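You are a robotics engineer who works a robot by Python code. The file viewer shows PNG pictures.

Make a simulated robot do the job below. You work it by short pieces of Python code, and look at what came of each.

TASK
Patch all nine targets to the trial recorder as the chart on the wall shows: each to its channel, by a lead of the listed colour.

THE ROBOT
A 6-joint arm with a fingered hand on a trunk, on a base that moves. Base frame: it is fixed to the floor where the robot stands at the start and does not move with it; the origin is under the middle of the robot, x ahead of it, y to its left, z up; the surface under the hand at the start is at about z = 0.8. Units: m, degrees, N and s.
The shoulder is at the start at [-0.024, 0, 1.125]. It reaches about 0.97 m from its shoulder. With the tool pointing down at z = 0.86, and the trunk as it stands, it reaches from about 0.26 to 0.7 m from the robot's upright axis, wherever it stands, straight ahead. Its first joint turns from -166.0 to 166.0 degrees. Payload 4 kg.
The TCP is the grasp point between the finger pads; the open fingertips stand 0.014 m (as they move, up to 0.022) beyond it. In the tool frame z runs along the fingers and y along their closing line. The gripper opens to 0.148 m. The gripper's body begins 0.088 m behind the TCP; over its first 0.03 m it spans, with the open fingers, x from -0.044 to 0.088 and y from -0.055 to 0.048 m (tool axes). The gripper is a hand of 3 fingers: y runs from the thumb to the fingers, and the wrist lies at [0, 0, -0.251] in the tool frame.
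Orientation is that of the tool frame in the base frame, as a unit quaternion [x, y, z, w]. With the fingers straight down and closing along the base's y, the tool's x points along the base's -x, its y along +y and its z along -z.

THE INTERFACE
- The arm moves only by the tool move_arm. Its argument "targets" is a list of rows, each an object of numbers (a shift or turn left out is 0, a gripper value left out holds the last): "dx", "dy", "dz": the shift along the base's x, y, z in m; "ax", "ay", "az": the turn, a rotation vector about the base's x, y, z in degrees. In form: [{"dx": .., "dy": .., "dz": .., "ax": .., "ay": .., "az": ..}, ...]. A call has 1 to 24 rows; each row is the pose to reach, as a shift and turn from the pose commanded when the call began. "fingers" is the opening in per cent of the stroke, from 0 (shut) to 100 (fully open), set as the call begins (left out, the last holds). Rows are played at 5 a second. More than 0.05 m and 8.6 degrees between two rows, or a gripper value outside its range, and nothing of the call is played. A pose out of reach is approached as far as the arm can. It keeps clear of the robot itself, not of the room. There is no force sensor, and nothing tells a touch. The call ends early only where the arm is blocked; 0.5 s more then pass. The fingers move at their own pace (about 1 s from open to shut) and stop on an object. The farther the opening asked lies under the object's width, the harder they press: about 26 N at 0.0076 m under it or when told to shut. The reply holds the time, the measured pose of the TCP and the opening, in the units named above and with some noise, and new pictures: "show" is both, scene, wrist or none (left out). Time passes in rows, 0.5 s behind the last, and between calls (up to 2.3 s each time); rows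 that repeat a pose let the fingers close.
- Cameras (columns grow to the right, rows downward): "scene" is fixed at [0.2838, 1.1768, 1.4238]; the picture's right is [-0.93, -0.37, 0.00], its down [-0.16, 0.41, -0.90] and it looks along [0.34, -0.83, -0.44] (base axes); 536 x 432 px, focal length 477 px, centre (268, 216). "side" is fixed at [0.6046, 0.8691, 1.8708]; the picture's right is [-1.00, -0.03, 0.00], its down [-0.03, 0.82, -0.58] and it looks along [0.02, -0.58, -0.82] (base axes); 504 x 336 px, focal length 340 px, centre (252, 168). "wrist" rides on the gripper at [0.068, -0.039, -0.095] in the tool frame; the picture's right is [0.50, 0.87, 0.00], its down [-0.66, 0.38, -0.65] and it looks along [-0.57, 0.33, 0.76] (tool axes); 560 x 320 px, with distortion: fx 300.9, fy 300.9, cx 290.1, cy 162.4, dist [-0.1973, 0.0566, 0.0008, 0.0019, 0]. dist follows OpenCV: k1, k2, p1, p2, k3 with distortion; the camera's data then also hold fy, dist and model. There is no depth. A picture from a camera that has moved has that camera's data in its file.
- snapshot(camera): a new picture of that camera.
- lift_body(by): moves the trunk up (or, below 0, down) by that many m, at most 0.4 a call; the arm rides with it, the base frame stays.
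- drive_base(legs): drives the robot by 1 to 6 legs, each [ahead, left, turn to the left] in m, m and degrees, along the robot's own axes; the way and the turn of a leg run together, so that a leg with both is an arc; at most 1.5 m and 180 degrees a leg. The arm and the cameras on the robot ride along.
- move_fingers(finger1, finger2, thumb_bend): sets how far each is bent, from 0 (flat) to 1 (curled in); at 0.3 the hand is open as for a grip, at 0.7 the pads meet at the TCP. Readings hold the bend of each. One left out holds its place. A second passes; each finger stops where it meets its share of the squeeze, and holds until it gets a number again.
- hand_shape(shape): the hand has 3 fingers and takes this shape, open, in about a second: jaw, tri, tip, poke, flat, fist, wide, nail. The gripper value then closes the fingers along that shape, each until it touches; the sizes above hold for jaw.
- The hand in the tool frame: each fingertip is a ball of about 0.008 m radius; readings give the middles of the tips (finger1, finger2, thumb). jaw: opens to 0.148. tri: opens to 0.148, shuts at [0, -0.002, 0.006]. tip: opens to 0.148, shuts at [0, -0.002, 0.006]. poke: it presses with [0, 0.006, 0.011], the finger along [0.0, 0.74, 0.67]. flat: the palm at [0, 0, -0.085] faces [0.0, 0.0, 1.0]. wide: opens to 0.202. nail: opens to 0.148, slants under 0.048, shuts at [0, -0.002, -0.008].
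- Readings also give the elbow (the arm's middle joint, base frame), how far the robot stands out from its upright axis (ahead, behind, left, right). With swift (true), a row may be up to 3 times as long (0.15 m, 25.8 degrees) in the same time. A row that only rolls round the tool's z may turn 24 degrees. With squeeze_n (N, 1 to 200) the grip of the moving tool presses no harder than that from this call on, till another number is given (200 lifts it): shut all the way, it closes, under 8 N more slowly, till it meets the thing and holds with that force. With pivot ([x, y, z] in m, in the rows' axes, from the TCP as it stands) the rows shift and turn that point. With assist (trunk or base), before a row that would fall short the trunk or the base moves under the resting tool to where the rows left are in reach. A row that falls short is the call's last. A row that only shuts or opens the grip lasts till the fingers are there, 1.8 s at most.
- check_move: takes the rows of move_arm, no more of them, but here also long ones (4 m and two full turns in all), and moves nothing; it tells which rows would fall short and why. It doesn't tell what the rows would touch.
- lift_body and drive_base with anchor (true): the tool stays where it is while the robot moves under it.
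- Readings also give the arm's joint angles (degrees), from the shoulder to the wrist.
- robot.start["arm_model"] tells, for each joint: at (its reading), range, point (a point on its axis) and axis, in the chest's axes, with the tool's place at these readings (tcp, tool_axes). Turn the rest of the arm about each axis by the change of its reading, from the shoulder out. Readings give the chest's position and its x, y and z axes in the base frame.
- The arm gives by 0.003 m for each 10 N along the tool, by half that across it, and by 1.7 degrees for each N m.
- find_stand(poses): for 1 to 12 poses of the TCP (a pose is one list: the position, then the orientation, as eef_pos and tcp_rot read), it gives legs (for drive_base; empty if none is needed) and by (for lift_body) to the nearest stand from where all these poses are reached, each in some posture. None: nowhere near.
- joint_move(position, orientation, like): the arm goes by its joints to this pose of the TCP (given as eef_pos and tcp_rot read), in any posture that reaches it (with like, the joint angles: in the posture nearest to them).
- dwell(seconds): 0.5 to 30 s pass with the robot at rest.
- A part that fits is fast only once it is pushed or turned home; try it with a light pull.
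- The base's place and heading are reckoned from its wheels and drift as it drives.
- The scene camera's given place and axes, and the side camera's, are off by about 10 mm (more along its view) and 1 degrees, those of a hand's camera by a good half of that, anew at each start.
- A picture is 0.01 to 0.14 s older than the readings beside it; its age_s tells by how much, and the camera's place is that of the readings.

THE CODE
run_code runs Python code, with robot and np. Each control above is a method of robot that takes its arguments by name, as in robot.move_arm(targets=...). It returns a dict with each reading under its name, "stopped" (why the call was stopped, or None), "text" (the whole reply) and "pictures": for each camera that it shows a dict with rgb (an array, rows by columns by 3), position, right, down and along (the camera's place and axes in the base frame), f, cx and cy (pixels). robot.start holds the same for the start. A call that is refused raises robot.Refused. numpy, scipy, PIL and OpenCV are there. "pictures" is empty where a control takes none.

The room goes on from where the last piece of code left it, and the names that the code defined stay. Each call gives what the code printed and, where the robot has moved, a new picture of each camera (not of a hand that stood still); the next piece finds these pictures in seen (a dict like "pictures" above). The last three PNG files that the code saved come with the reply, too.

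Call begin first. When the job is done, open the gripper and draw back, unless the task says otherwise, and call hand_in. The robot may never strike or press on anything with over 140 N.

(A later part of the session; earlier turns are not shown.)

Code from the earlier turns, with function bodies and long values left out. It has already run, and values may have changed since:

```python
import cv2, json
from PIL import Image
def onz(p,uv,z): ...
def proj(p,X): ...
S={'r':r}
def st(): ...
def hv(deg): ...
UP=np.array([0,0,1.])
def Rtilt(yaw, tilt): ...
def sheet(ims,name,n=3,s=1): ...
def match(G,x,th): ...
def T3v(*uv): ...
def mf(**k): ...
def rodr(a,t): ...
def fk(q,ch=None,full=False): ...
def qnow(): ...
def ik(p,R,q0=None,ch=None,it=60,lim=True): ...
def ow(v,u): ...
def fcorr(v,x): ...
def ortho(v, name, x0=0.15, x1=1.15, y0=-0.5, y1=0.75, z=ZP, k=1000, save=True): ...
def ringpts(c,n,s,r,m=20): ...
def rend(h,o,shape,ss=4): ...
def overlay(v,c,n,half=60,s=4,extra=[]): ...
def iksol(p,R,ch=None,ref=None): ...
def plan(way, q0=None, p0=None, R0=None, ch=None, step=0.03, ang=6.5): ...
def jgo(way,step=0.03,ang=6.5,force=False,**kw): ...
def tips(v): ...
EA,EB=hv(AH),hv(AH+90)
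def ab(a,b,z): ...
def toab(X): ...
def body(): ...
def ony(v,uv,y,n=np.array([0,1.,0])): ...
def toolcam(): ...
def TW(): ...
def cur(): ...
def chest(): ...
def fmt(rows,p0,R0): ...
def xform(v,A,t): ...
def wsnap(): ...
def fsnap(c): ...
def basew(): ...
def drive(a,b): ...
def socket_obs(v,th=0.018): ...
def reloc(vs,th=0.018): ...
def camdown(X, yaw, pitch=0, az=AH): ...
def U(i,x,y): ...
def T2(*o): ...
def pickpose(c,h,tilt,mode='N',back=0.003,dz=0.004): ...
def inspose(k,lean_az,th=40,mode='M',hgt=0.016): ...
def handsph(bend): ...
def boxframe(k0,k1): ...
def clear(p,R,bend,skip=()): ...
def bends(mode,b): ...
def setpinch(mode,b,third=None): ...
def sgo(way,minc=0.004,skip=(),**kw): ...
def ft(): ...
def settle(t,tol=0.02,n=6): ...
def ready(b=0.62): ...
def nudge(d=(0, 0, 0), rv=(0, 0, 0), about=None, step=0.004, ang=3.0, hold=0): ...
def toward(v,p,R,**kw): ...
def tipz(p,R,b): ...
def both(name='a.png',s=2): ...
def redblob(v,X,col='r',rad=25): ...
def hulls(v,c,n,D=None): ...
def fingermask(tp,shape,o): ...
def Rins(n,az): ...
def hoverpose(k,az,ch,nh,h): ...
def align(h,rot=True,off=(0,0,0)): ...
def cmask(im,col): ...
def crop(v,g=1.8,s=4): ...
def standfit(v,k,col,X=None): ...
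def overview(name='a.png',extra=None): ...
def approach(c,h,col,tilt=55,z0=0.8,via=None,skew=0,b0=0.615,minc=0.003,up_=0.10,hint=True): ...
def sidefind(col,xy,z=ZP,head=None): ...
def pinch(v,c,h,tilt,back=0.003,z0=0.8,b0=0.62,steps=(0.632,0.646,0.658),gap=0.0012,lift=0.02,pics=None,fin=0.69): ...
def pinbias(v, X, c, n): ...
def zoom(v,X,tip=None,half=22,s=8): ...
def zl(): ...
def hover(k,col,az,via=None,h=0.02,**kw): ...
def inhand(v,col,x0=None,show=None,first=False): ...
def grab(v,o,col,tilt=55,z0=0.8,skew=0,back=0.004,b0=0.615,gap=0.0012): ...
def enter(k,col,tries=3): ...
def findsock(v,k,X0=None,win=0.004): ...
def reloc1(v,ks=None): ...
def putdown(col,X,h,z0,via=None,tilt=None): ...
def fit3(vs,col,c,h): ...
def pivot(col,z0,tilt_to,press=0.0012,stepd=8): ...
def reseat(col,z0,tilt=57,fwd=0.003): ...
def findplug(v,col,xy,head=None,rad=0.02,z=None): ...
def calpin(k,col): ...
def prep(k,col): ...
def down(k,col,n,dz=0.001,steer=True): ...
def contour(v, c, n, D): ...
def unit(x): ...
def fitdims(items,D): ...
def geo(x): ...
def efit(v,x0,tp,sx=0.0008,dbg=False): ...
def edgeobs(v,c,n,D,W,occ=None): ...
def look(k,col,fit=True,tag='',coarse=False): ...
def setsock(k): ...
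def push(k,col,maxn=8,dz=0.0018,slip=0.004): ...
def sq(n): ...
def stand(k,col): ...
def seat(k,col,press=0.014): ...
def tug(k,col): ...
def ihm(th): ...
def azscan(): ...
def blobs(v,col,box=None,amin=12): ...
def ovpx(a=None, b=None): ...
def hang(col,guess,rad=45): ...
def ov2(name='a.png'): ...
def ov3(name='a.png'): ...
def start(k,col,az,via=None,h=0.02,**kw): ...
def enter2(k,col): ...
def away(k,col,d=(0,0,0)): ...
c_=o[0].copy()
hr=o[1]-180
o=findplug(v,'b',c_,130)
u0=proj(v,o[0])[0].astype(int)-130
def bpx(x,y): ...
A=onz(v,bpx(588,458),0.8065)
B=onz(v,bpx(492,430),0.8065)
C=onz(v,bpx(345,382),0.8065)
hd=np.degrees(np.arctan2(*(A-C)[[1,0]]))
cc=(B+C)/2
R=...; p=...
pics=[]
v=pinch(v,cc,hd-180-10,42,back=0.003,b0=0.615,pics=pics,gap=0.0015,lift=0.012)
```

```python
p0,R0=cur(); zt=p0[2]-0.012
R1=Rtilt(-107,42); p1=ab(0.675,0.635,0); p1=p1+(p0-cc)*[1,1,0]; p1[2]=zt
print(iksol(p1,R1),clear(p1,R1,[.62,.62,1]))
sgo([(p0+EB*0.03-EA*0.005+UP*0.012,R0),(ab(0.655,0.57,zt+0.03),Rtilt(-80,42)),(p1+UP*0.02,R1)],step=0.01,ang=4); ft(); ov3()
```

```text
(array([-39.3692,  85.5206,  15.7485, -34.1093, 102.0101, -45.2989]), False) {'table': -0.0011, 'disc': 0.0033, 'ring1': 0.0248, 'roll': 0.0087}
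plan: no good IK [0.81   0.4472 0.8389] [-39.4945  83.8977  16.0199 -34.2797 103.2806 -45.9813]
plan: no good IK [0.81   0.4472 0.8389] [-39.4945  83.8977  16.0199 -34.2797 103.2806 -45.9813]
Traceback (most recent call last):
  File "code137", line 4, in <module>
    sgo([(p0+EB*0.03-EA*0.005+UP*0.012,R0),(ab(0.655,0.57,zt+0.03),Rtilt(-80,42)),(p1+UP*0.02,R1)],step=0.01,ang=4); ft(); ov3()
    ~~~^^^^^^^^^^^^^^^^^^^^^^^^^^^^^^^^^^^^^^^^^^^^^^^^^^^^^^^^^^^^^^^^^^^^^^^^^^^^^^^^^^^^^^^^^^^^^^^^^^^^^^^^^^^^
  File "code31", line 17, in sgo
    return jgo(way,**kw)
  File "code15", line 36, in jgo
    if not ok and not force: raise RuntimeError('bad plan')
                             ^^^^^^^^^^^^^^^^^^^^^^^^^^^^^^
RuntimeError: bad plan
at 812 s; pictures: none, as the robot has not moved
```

```python
sgo([(p0+EB*0.03+EA*0.005+UP*0.012,R0),(ab(0.655,0.50,zt+0.045),Rtilt(-50,42))],step=0.01,ang=4); ft()
r=robot.drive_base(legs=[[0,0.13,0]]); S['r']=r; print(r['stopped'],basew()); ft()
print(iksol(p1,R1),toab(cur()[0])); ov3()
```

```text
[0.67, 0.66, 1.0] [[0.0114, 0.0068, 0.0066], [-0.0111, 0.0076, 0.0079], [0.0003, 0.027, -0.0403]]
None (array([0.1303, 0.4532]), np.float64(-14.834993152327861))
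[0.67, 0.66, 1.0] [[0.0114, 0.0068, 0.0066], [-0.0127, 0.0072, 0.0078], [0.0003, 0.027, -0.0403]]
(array([-31.0523,  68.9535,  51.2883, -38.0278,  82.6024, -40.8346]), True) [0.6587 0.626  0.8648]
at 816 s; pictures: scene, wrist, side, a.png
```

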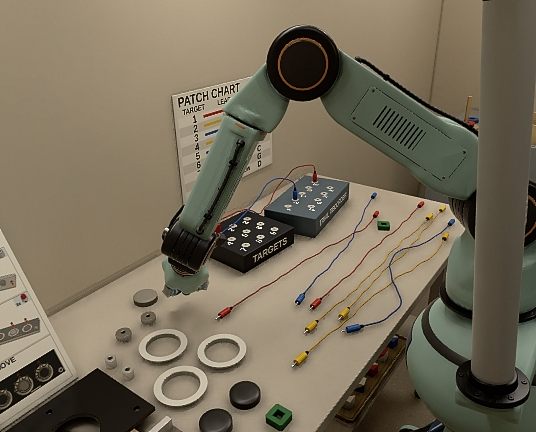

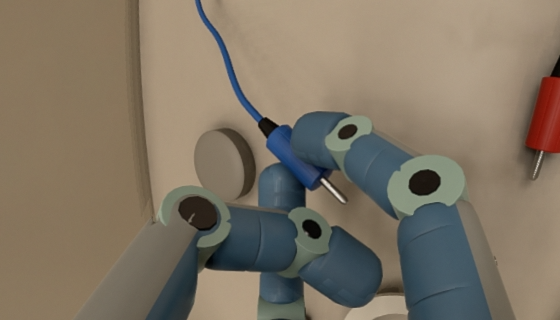

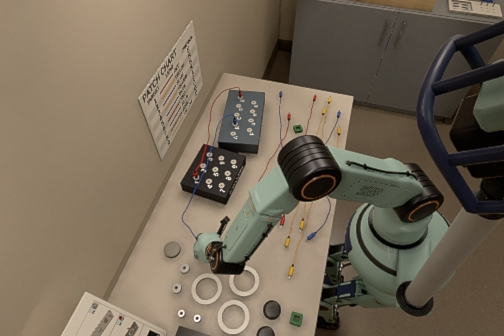

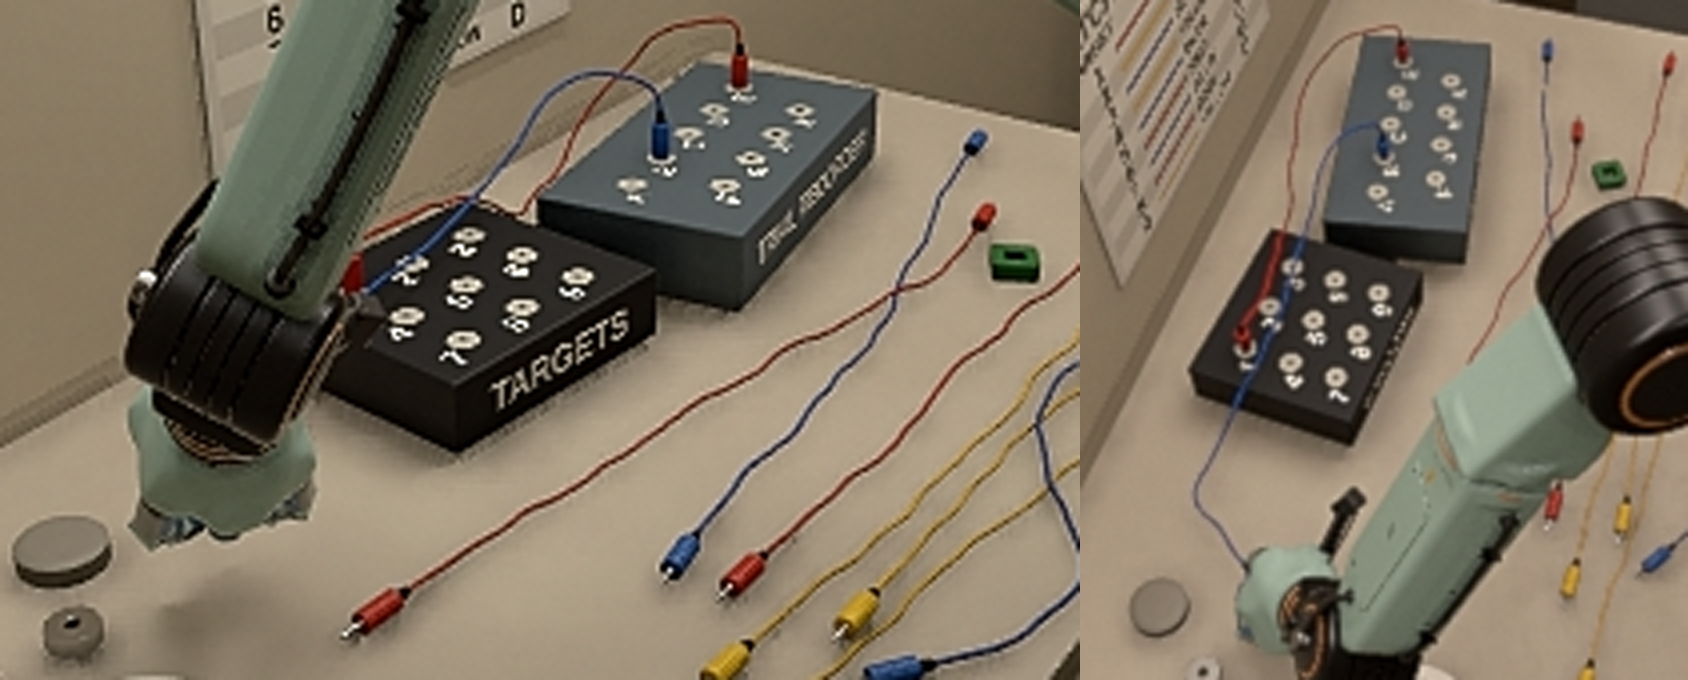

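```python
p1=ab(0.662,0.64,zt); print(clear(p1,R1,[.615,.615,1]))
sgo([(p1+UP*0.04,R1),(p1+UP*0.012,R1)],step=0.01,ang=4); v1=wsnap()
nudge([0,0,zt+0.001-cur()[0][2]],step=0.003); v2=wsnap(); mf(finger1=0.648,finger2=0.648); nudge([0,0,0.002]); mf(finger1=0.635,finger2=0.635);v3=wsnap(); mf(finger1=0.615,finger2=0.615); nudge([0,0,0.015]); v=wsnap()
sheet([x['rgb'][40:260,200:420] for x in (v1,v2,v3,v)],'b.png',4,1.5); o=findplug(v,'b',p1,75); print(o,toab(o[0])); ov3()
```

```text
{'table': -0.0014, 'disc': 0.0143, 'ring1': 0.0172, 'roll': 0.0091}
no plug found
Traceback (most recent call last):
  File "code139", line 4, in <module>
    sheet([x['rgb'][40:260,200:420] for x in (v1,v2,v3,v)],'b.png',4,1.5); o=findplug(v,'b',p1,75); print(o,toab(o[0])); ov3()
                                                                                                                 ~^^^
TypeError: 'NoneType' object is not subscriptable
at 827 s; pictures: scene, wrist, side, b.png
```

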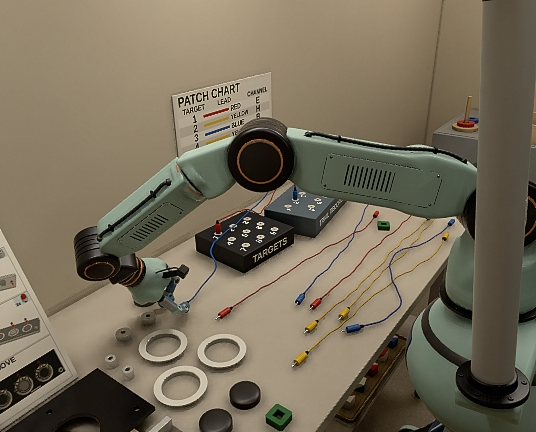

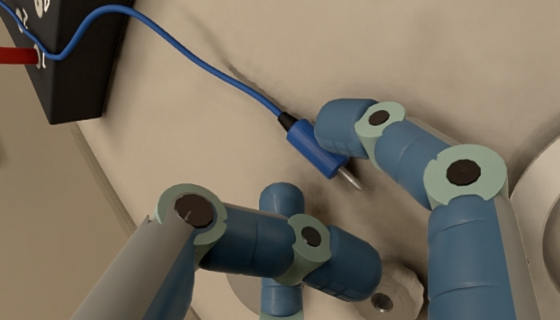

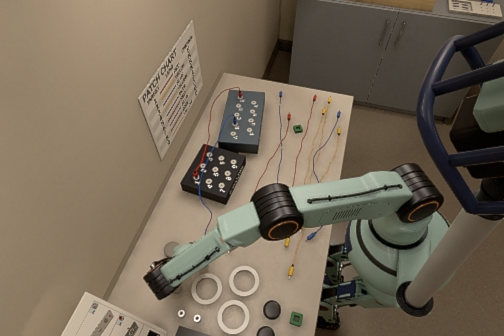

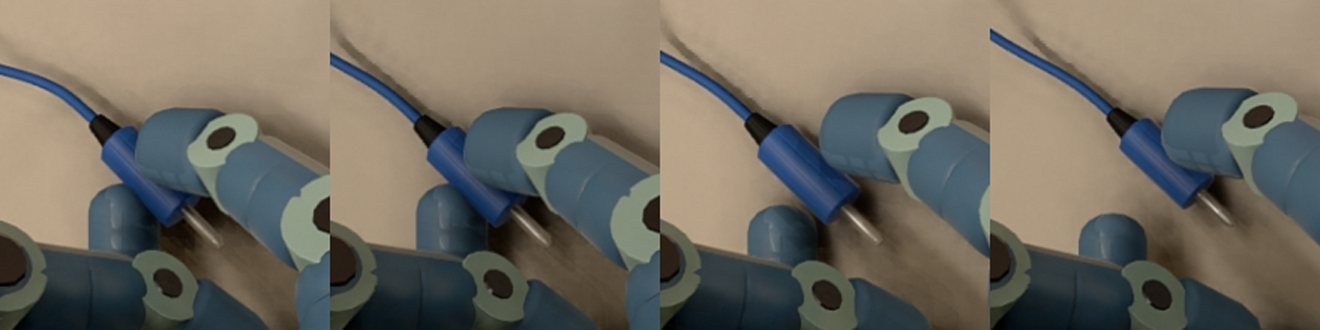

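```python
im=v['rgb']; print([im[y,x].tolist() for x,y in ((305,140),(310,150),(318,158),(325,165),(300,143),(345,115),(400,150),(250,250),(470,260))])
m=cmask(im,'b'); Image.fromarray(np.hstack([im,np.repeat((m*255).astype(np.uint8)[...,None],3,2)])).save('b.png')
cc=onz(v,np.array([317.,147.]),0.8065); print(toab(cc))
```

```text
[[74, 88, 119], [57, 77, 112], [51, 70, 105], [43, 65, 100], [43, 70, 112], [73, 94, 106], [79, 100, 111], [17, 30, 37], [72, 92, 104]]
[0.6604 0.6396 0.8065]
at 827 s; pictures: b.png
```

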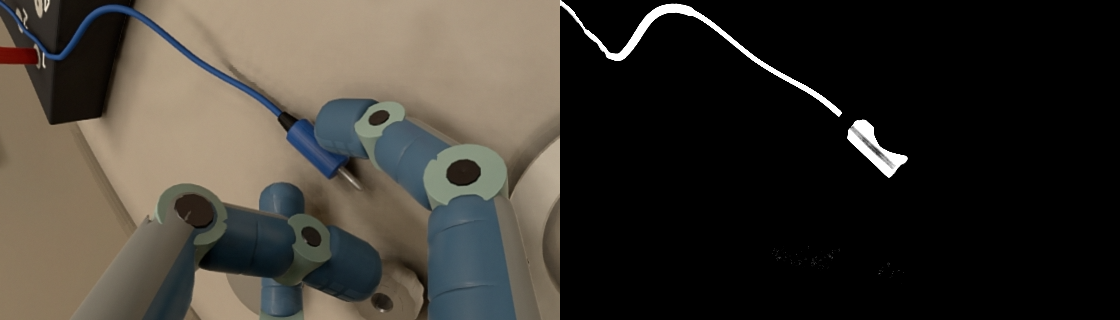

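```python
cmask0=cmask
def cmask(im,col):
    m=cmask0(im,col).astype(np.float32)
    if col=='k': return m
    return cv2.morphologyEx(m,cv2.MORPH_CLOSE,cv2.getStructuringElement(2,(7,7)))
o=findplug(v,'b',cc,75); print(o,toab(o[0]))
nudge([0,0,0.10],step=0.025)
v,o=approach(o[0],o[1],'b',via=[(ab(0.64,0.62,1.03),Rtilt(-20,30))],skew=-8); ov3()
```

```text
(array([0.7985, 0.4539, 0.8065]), np.float64(77.92214478020333)) [0.6605 0.6382 0.8065]
pos [0.7972, 0.4484, 0.8328] q [2.4, 53.8, 0.0, 92.4, 75.5, 58.0, 31.4] w 0.0364 [0.61, 0.61, 1.0] [[0.0207, 0.0118, 0.0062], [-0.0207, 0.0123, 0.0062], [0.0002, 0.028, -0.0384]] base [0.2394, 0.4058, -14.8] t 843.3
plug (array([0.8004, 0.4558, 0.806 ]), np.float64(77.9911610855408)) {'table': -0.0021}
at 843 s; pictures: scene, wrist, side, b.png, a.png
```

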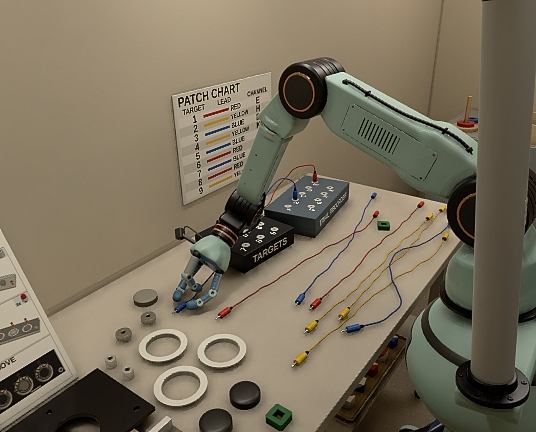

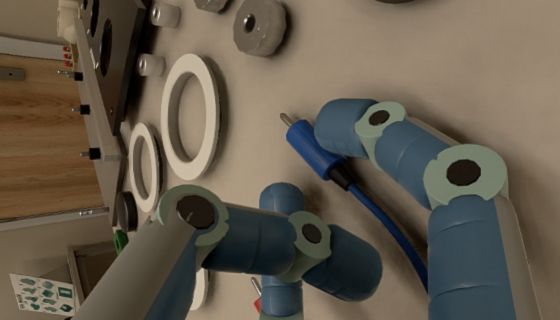

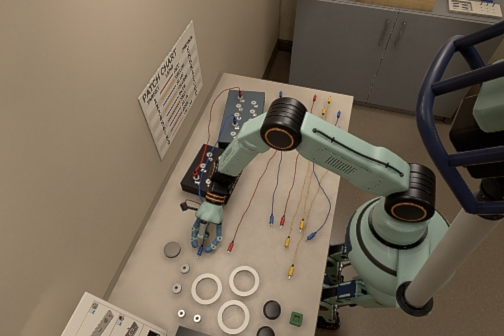

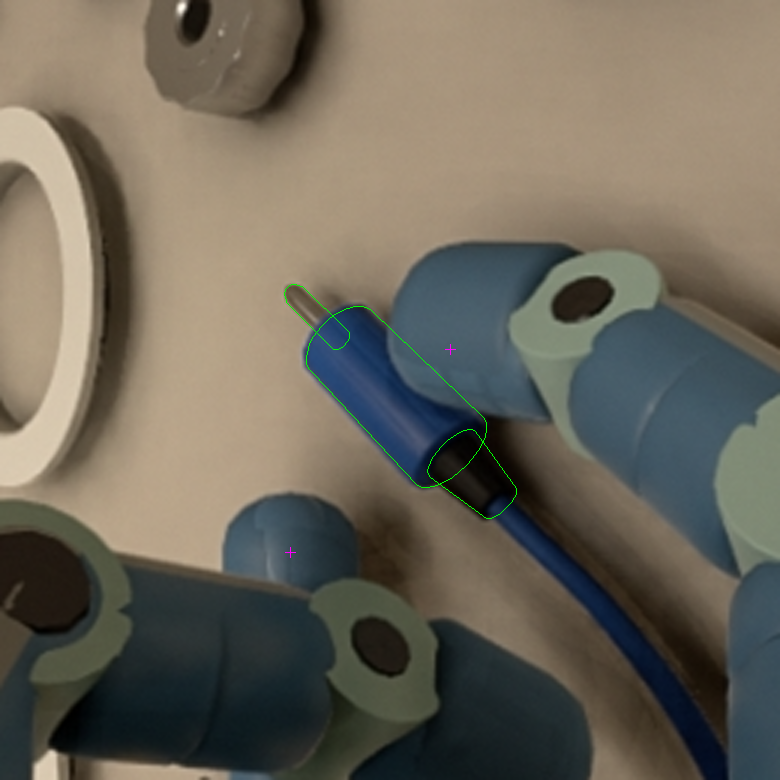

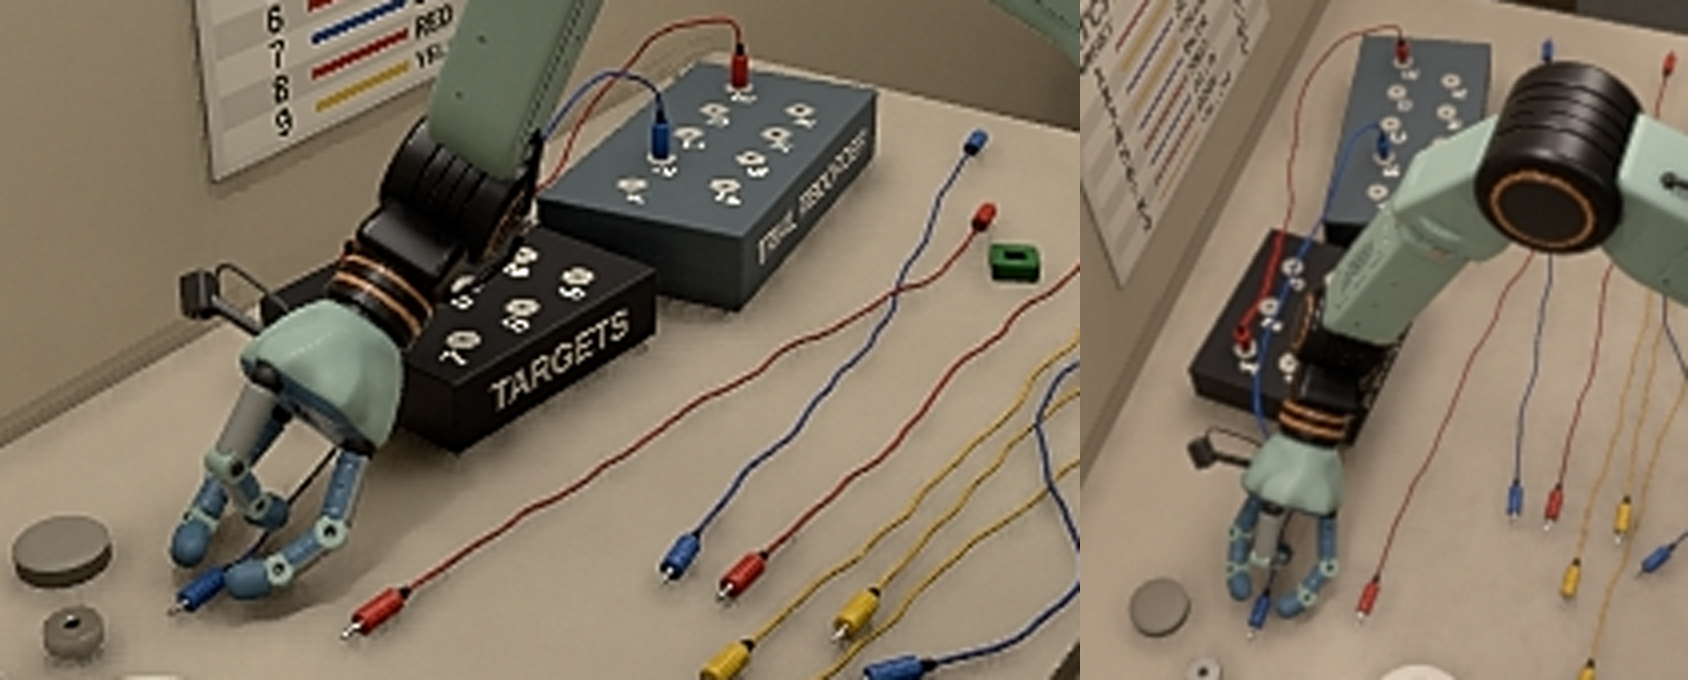

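```python
def grab2(v,o,col,**kw):
    ok=grab(v,o,col,**kw)
    v=wsnap(); S['ih']=efit(v,S['ih'][2],S['r']['fingertips'],dbg=True); print(ok,S['ih'][0],S['ih'][2][3:]*2,S['efit']); Image.fromarray(S['dbg']).save('b.png'); return ok
ok=grab2(v,o,'b',skew=-3,back=0.003,gap=0.001)
if ok:
    sgo([(ab(0.66,0.62,0.92),Rtilt(75,50)),(ab(0.70,0.52,1.15),Rtilt(60,40))],step=0.015); drive(0.13,0.27); ov3('c.png'); ft()
```

```text
[[ 20.7  11.8   6.2 -20.7  12.3   6.2]
 [ 17.8   9.9   5.7 -18.3  10.5   6.2]
 [ 16.7   9.8   5.7 -16.5  10.    5.3]
 [ 14.6   9.1   5.6 -14.9   8.8   5.1]
 [ 11.4   5.9   7.2 -13.5   6.7   8.8]
 [ 11.4   5.9   7.2 -12.6   7.6   8.1]]
in hand [-0.0011  0.0087  0.015 ] [35.6 -0.9] tips along -0.0049 off axis 0.0059 sep 0.0241
True [0.0004 0.0077 0.0128] [34.6922 -1.8186] {'sd': np.float64(0.0002765460479915641), 'n': 42, 'tot': 42}
drive [[0.0010799214610742738, -0.18362767815522765, 0]] None (array([0.1292, 0.2725]), np.float64(-15.03499315232786))
[0.67, 0.65, 1.0] [[0.0114, 0.0059, 0.0072], [-0.0126, 0.0076, 0.0081], [0.0004, 0.0276, -0.0391]]
at 859 s; pictures: scene, wrist, side, a.png, b.png, c.png
```

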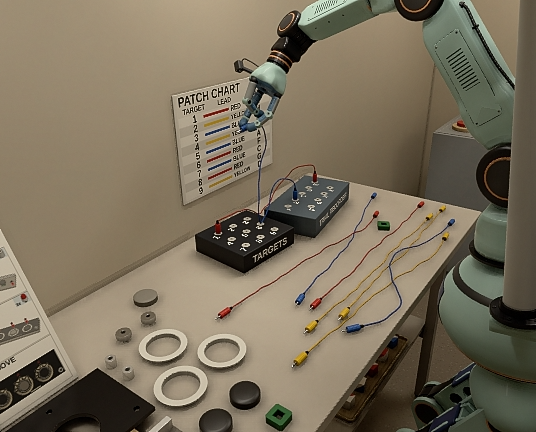

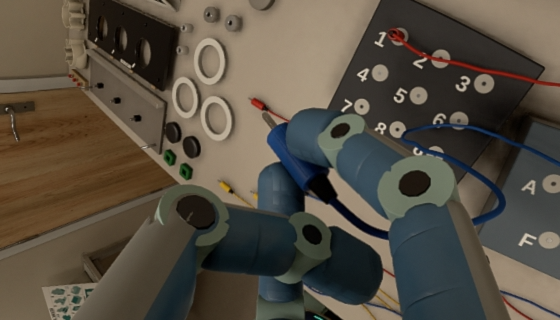

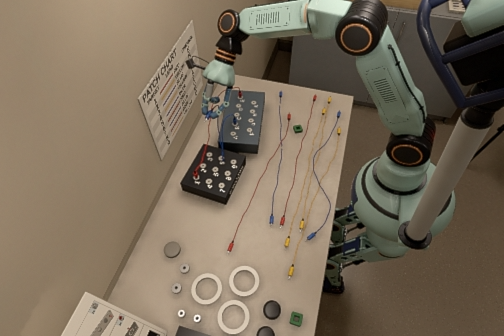

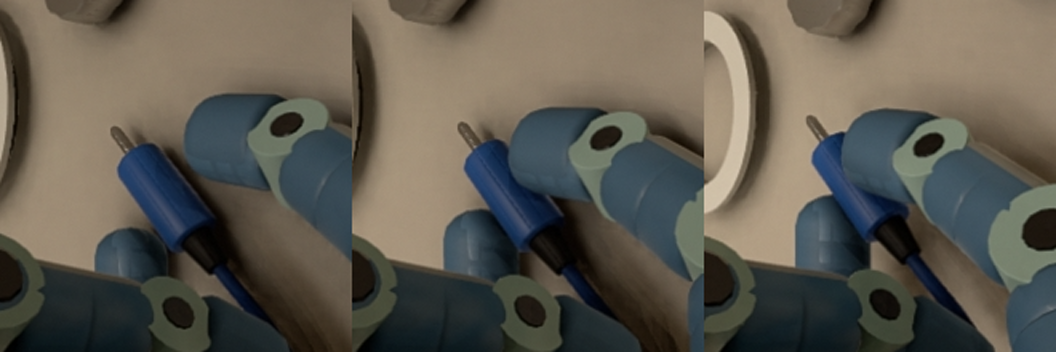

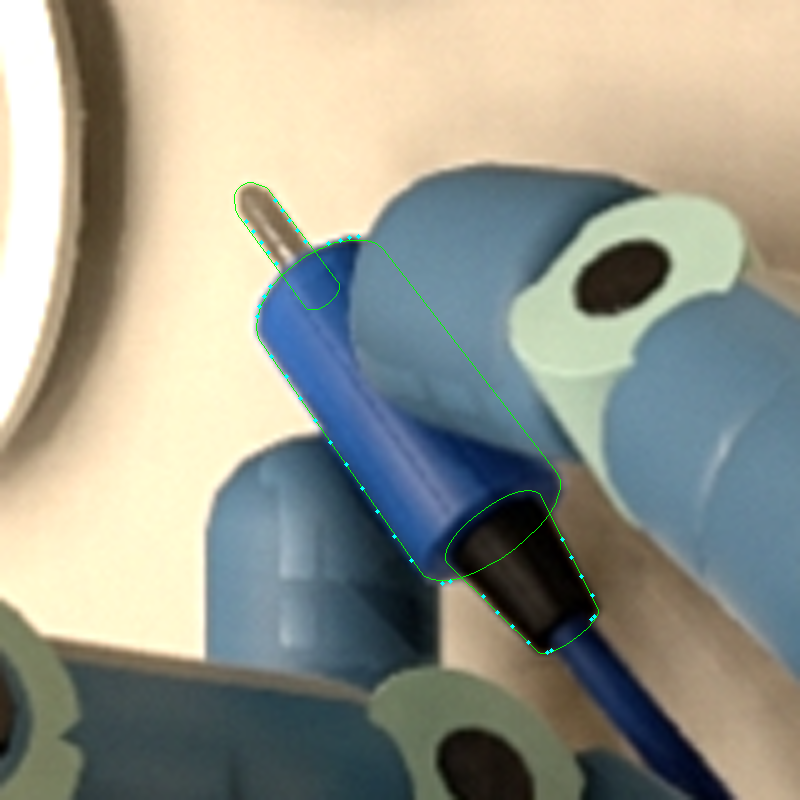

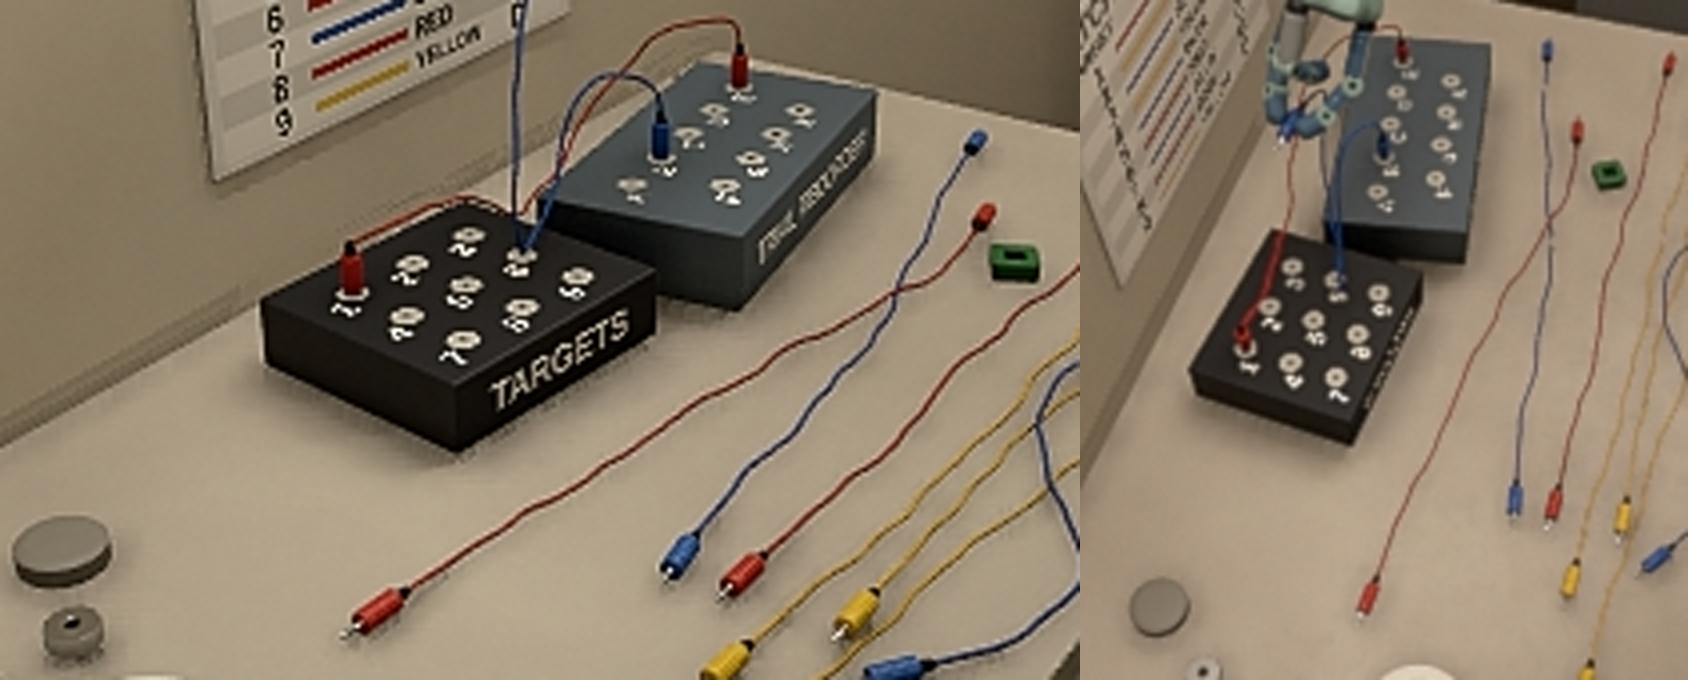

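```python
R=Rins(S['ih'][1],135); print(iksol(ab(0.78,0.27,1.2),R),qnow())
sgo([(ab(0.74,0.32,1.22),Rtilt(95,5)),(ab(0.78,0.28,1.22),R)],step=0.02,ang=5); ov2('b.png')
sgo([(ab(0.795,0.28,1.05),R)],step=0.012); ov2(); ft()
```

```text
(array([ -8.7147,  20.6618,  72.9069, -27.7503,  53.6501,  53.364 ]), True) [ 9.6 22.7 80.5 44.3 70.8 80. ]
plan: no good IK [0.7963 0.1259 1.22  ] [ -3.447   50.8623   6.6057   4.6876 116.0251  75.6321]
plan: no good IK [0.7963 0.1259 1.22  ] [ -3.447   50.8623   6.6057   4.6876 116.0251  75.6321]
Traceback (most recent call last):
  File "code143", line 2, in <module>
    sgo([(ab(0.74,0.32,1.22),Rtilt(95,5)),(ab(0.78,0.28,1.22),R)],step=0.02,ang=5); ov2('b.png')
    ~~~^^^^^^^^^^^^^^^^^^^^^^^^^^^^^^^^^^^^^^^^^^^^^^^^^^^^^^^^^^^^^^^^^^^^^^^^^^^
  File "code31", line 17, in sgo
    return jgo(way,**kw)
  File "code15", line 36, in jgo
    if not ok and not force: raise RuntimeError('bad plan')
                             ^^^^^^^^^^^^^^^^^^^^^^^^^^^^^^
RuntimeError: bad plan
at 859 s; pictures: none, as the robot has not moved
```

```python
sgo([(ab(0.70,0.32,1.19),Rtilt(90,10)),(ab(0.78,0.28,1.21),R)],step=0.02,ang=5); ov2('b.png')
sgo([(ab(0.795,0.28,1.05),R)],step=0.012); ov2(); ft()
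```

```text
[0.67, 0.65, 1.0] [[0.0114, 0.0059, 0.0072], [-0.0128, 0.0081, 0.008], [0.0004, 0.0276, -0.0391]]
at 869 s; pictures: scene, wrist, side, b.png, a.png
```

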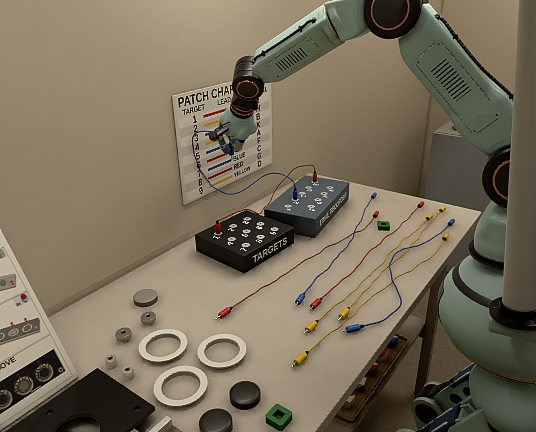

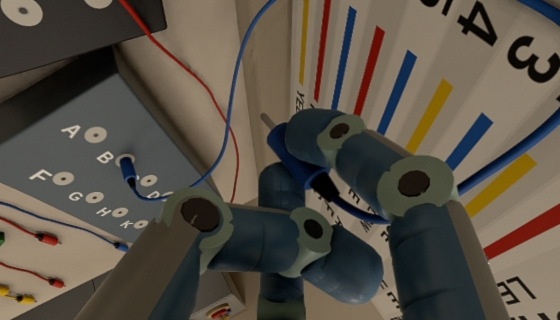

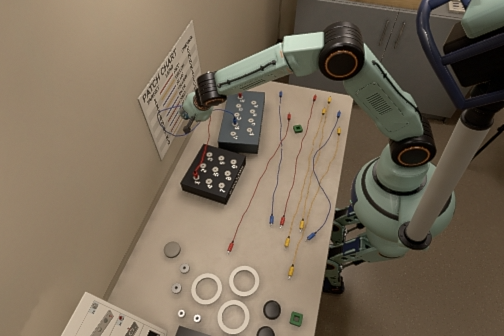

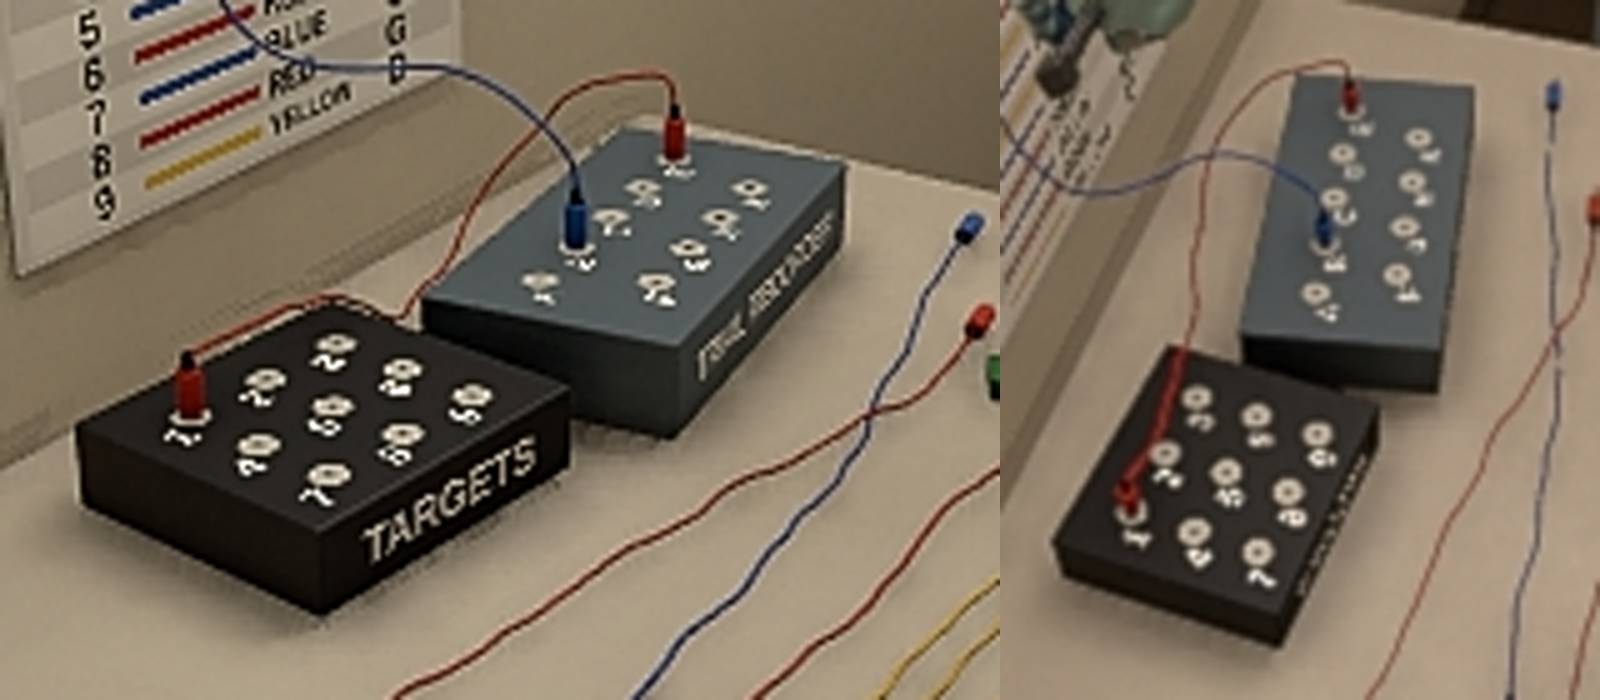

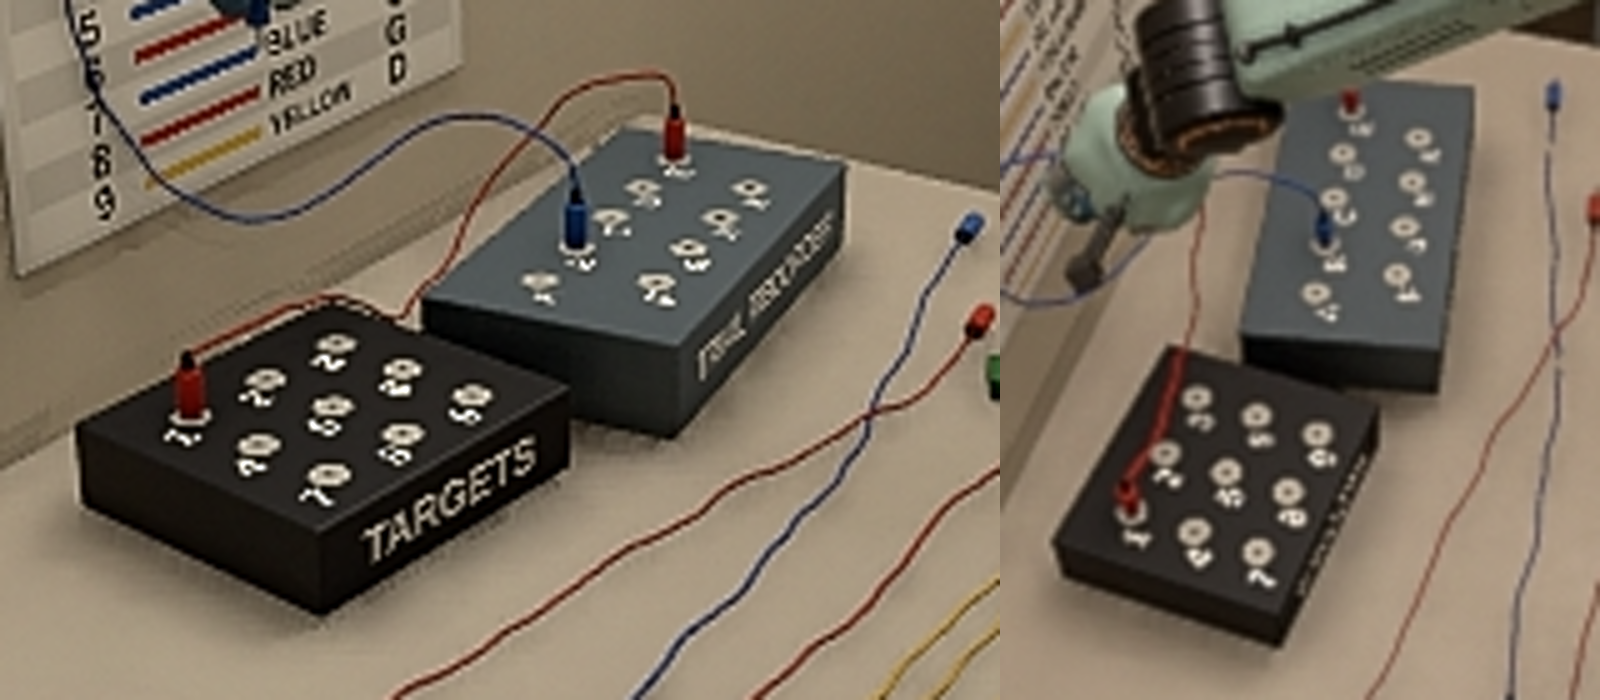

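```python
start('3','b',135,via=[(ab(0.79,0.28,0.98),R)]); ov2()
```

```text
insert clearance {'tbox': 0.0163}
pos [0.7893, 0.0984, 0.9049] q [-10.8, 36.1, 0.0, 100.7, -72.9, 24.3, 109.3] w 0.0382 [0.67, 0.65, 1.0] [[0.0114, 0.0059, 0.0072], [-0.0128, 0.0081, 0.008], [0.0004, 0.0276, -0.0391]] base [0.1952, 0.2303, -14.4] t 871.1
reloc 5 [-0.7  1.6  0. ]
hover far -1.3 side -1.0 h 16.5 | tilt [-4.1  2.2] ih [ 0.5  8.3 13.7] [39.2 -3.6] 36 / 40 disc 72
at 871 s; pictures: scene, wrist, side, b.png, a.png
```

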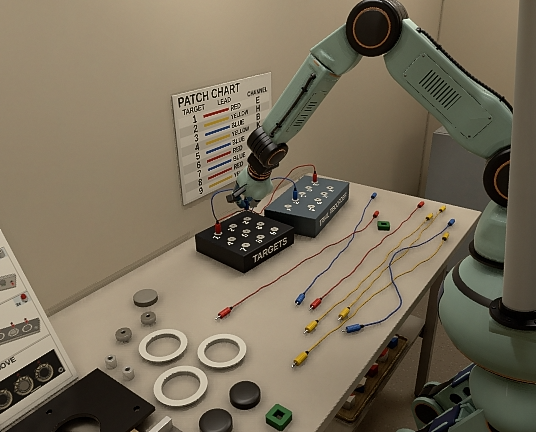

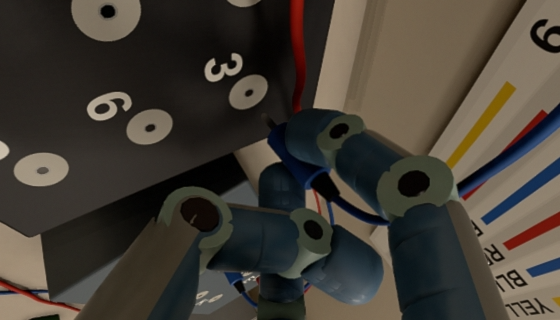

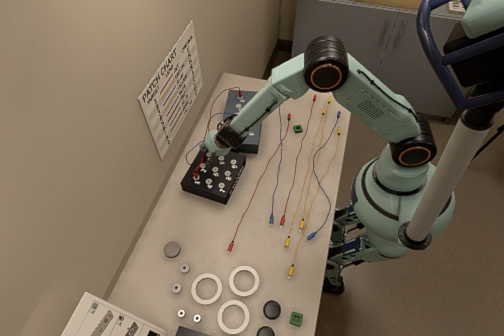

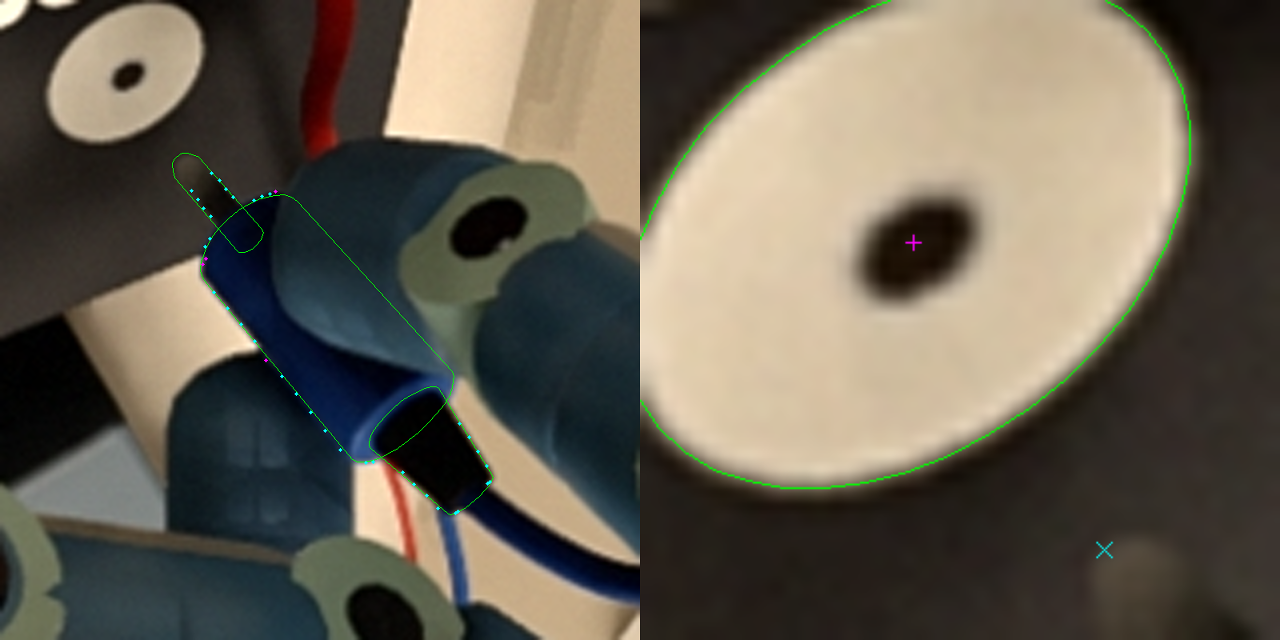

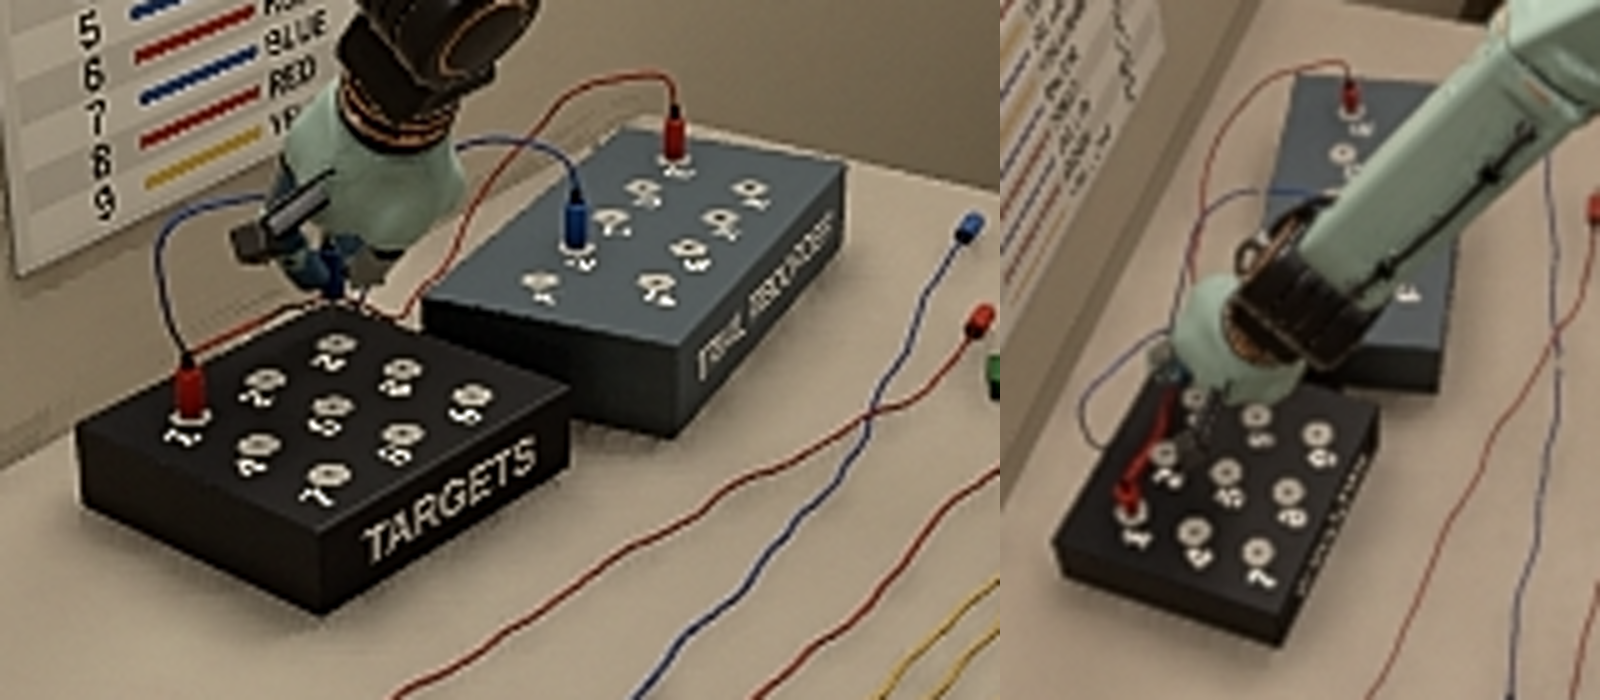

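```python
enter2('3','b'); ft()
```

```text
9mm far -0.8 side 0.2 h 9.4 | tilt [-0.3 -0.3] ih [ 0.5  8.3 13.7] [39.2 -3.6] 41 / 41 disc 72
3mm far 0.6 side -0.8 h 2.1 | tilt [-0.5  0.6] ih [ 0.3  8.4 14. ] [40.  -3.1] 41 / 41 disc 69
down far 0.4 side 0.2 h 0.6 | tilt [-0.6  1.6] ih [ 0.2  8.4 14.2] [40.8 -2.6] 39 / 40 disc 69
down far 0.3 side 0.2 h -0.5 | tilt [-0.3 -0.2] ih [ 0.4  8.3 13.9] [39.2 -3.6] 41 / 41 disc 69
down far -0.8 side 0.3 h -1.0 | tilt [-0.3  0.3] ih [ 0.4  8.3 13.9] [39.7 -3.2] 41 / 41 disc 69
down far -0.1 side -0.0 h -2.3 | tilt [-0.7 -0.4] ih [ 0.5  8.2 13.8] [39.4 -4.1] 42 / 42 disc 65
down far -0.9 side -0.0 h -2.6 | tilt [0.8 1.1] ih [ 0.6  8.4 13.7] [39.5 -1.9] 40 / 42 disc 69
[0.67, 0.65, 1.0] [[0.0114, 0.0059, 0.0072], [-0.0128, 0.0081, 0.008], [0.0004, 0.0276, -0.0391]]
at 876 s; pictures: scene, wrist, side, a.png
```

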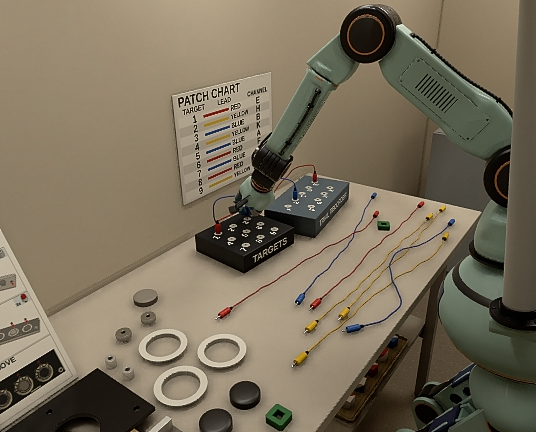

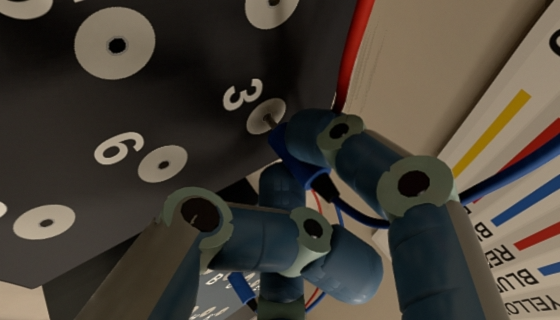

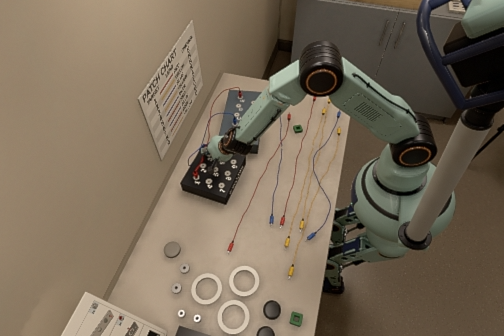

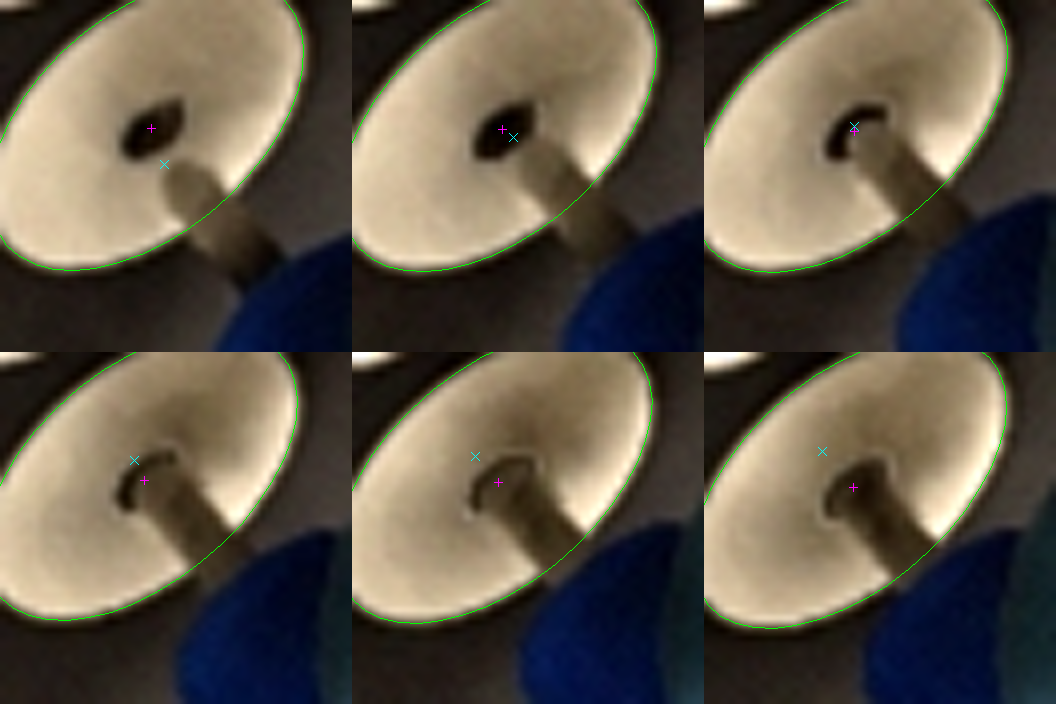

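```python
ims=push('3','b'); sheet(ims,'a.png',4,0.8); ft()
```

```text
push far -4.2 side -0.0 h -3.7 | tilt [-2.4  6.2] ih [ 1.7  7.5 12.4] [45.4 -0.8] 35 / 40 disc 63
push far -6.6 side 0.3 h -4.3 | tilt [-0.9 14.4] ih [ 0.9  8.7 12.6] [50.6  6. ] 23 / 37 disc 67
[0.67, 0.68, 1.0] [[0.0095, 0.0083, 0.0067], [-0.0113, 0.0027, 0.0066], [-0.0004, 0.027, -0.0397]]
at 877 s; pictures: scene, wrist, side, a.png
```

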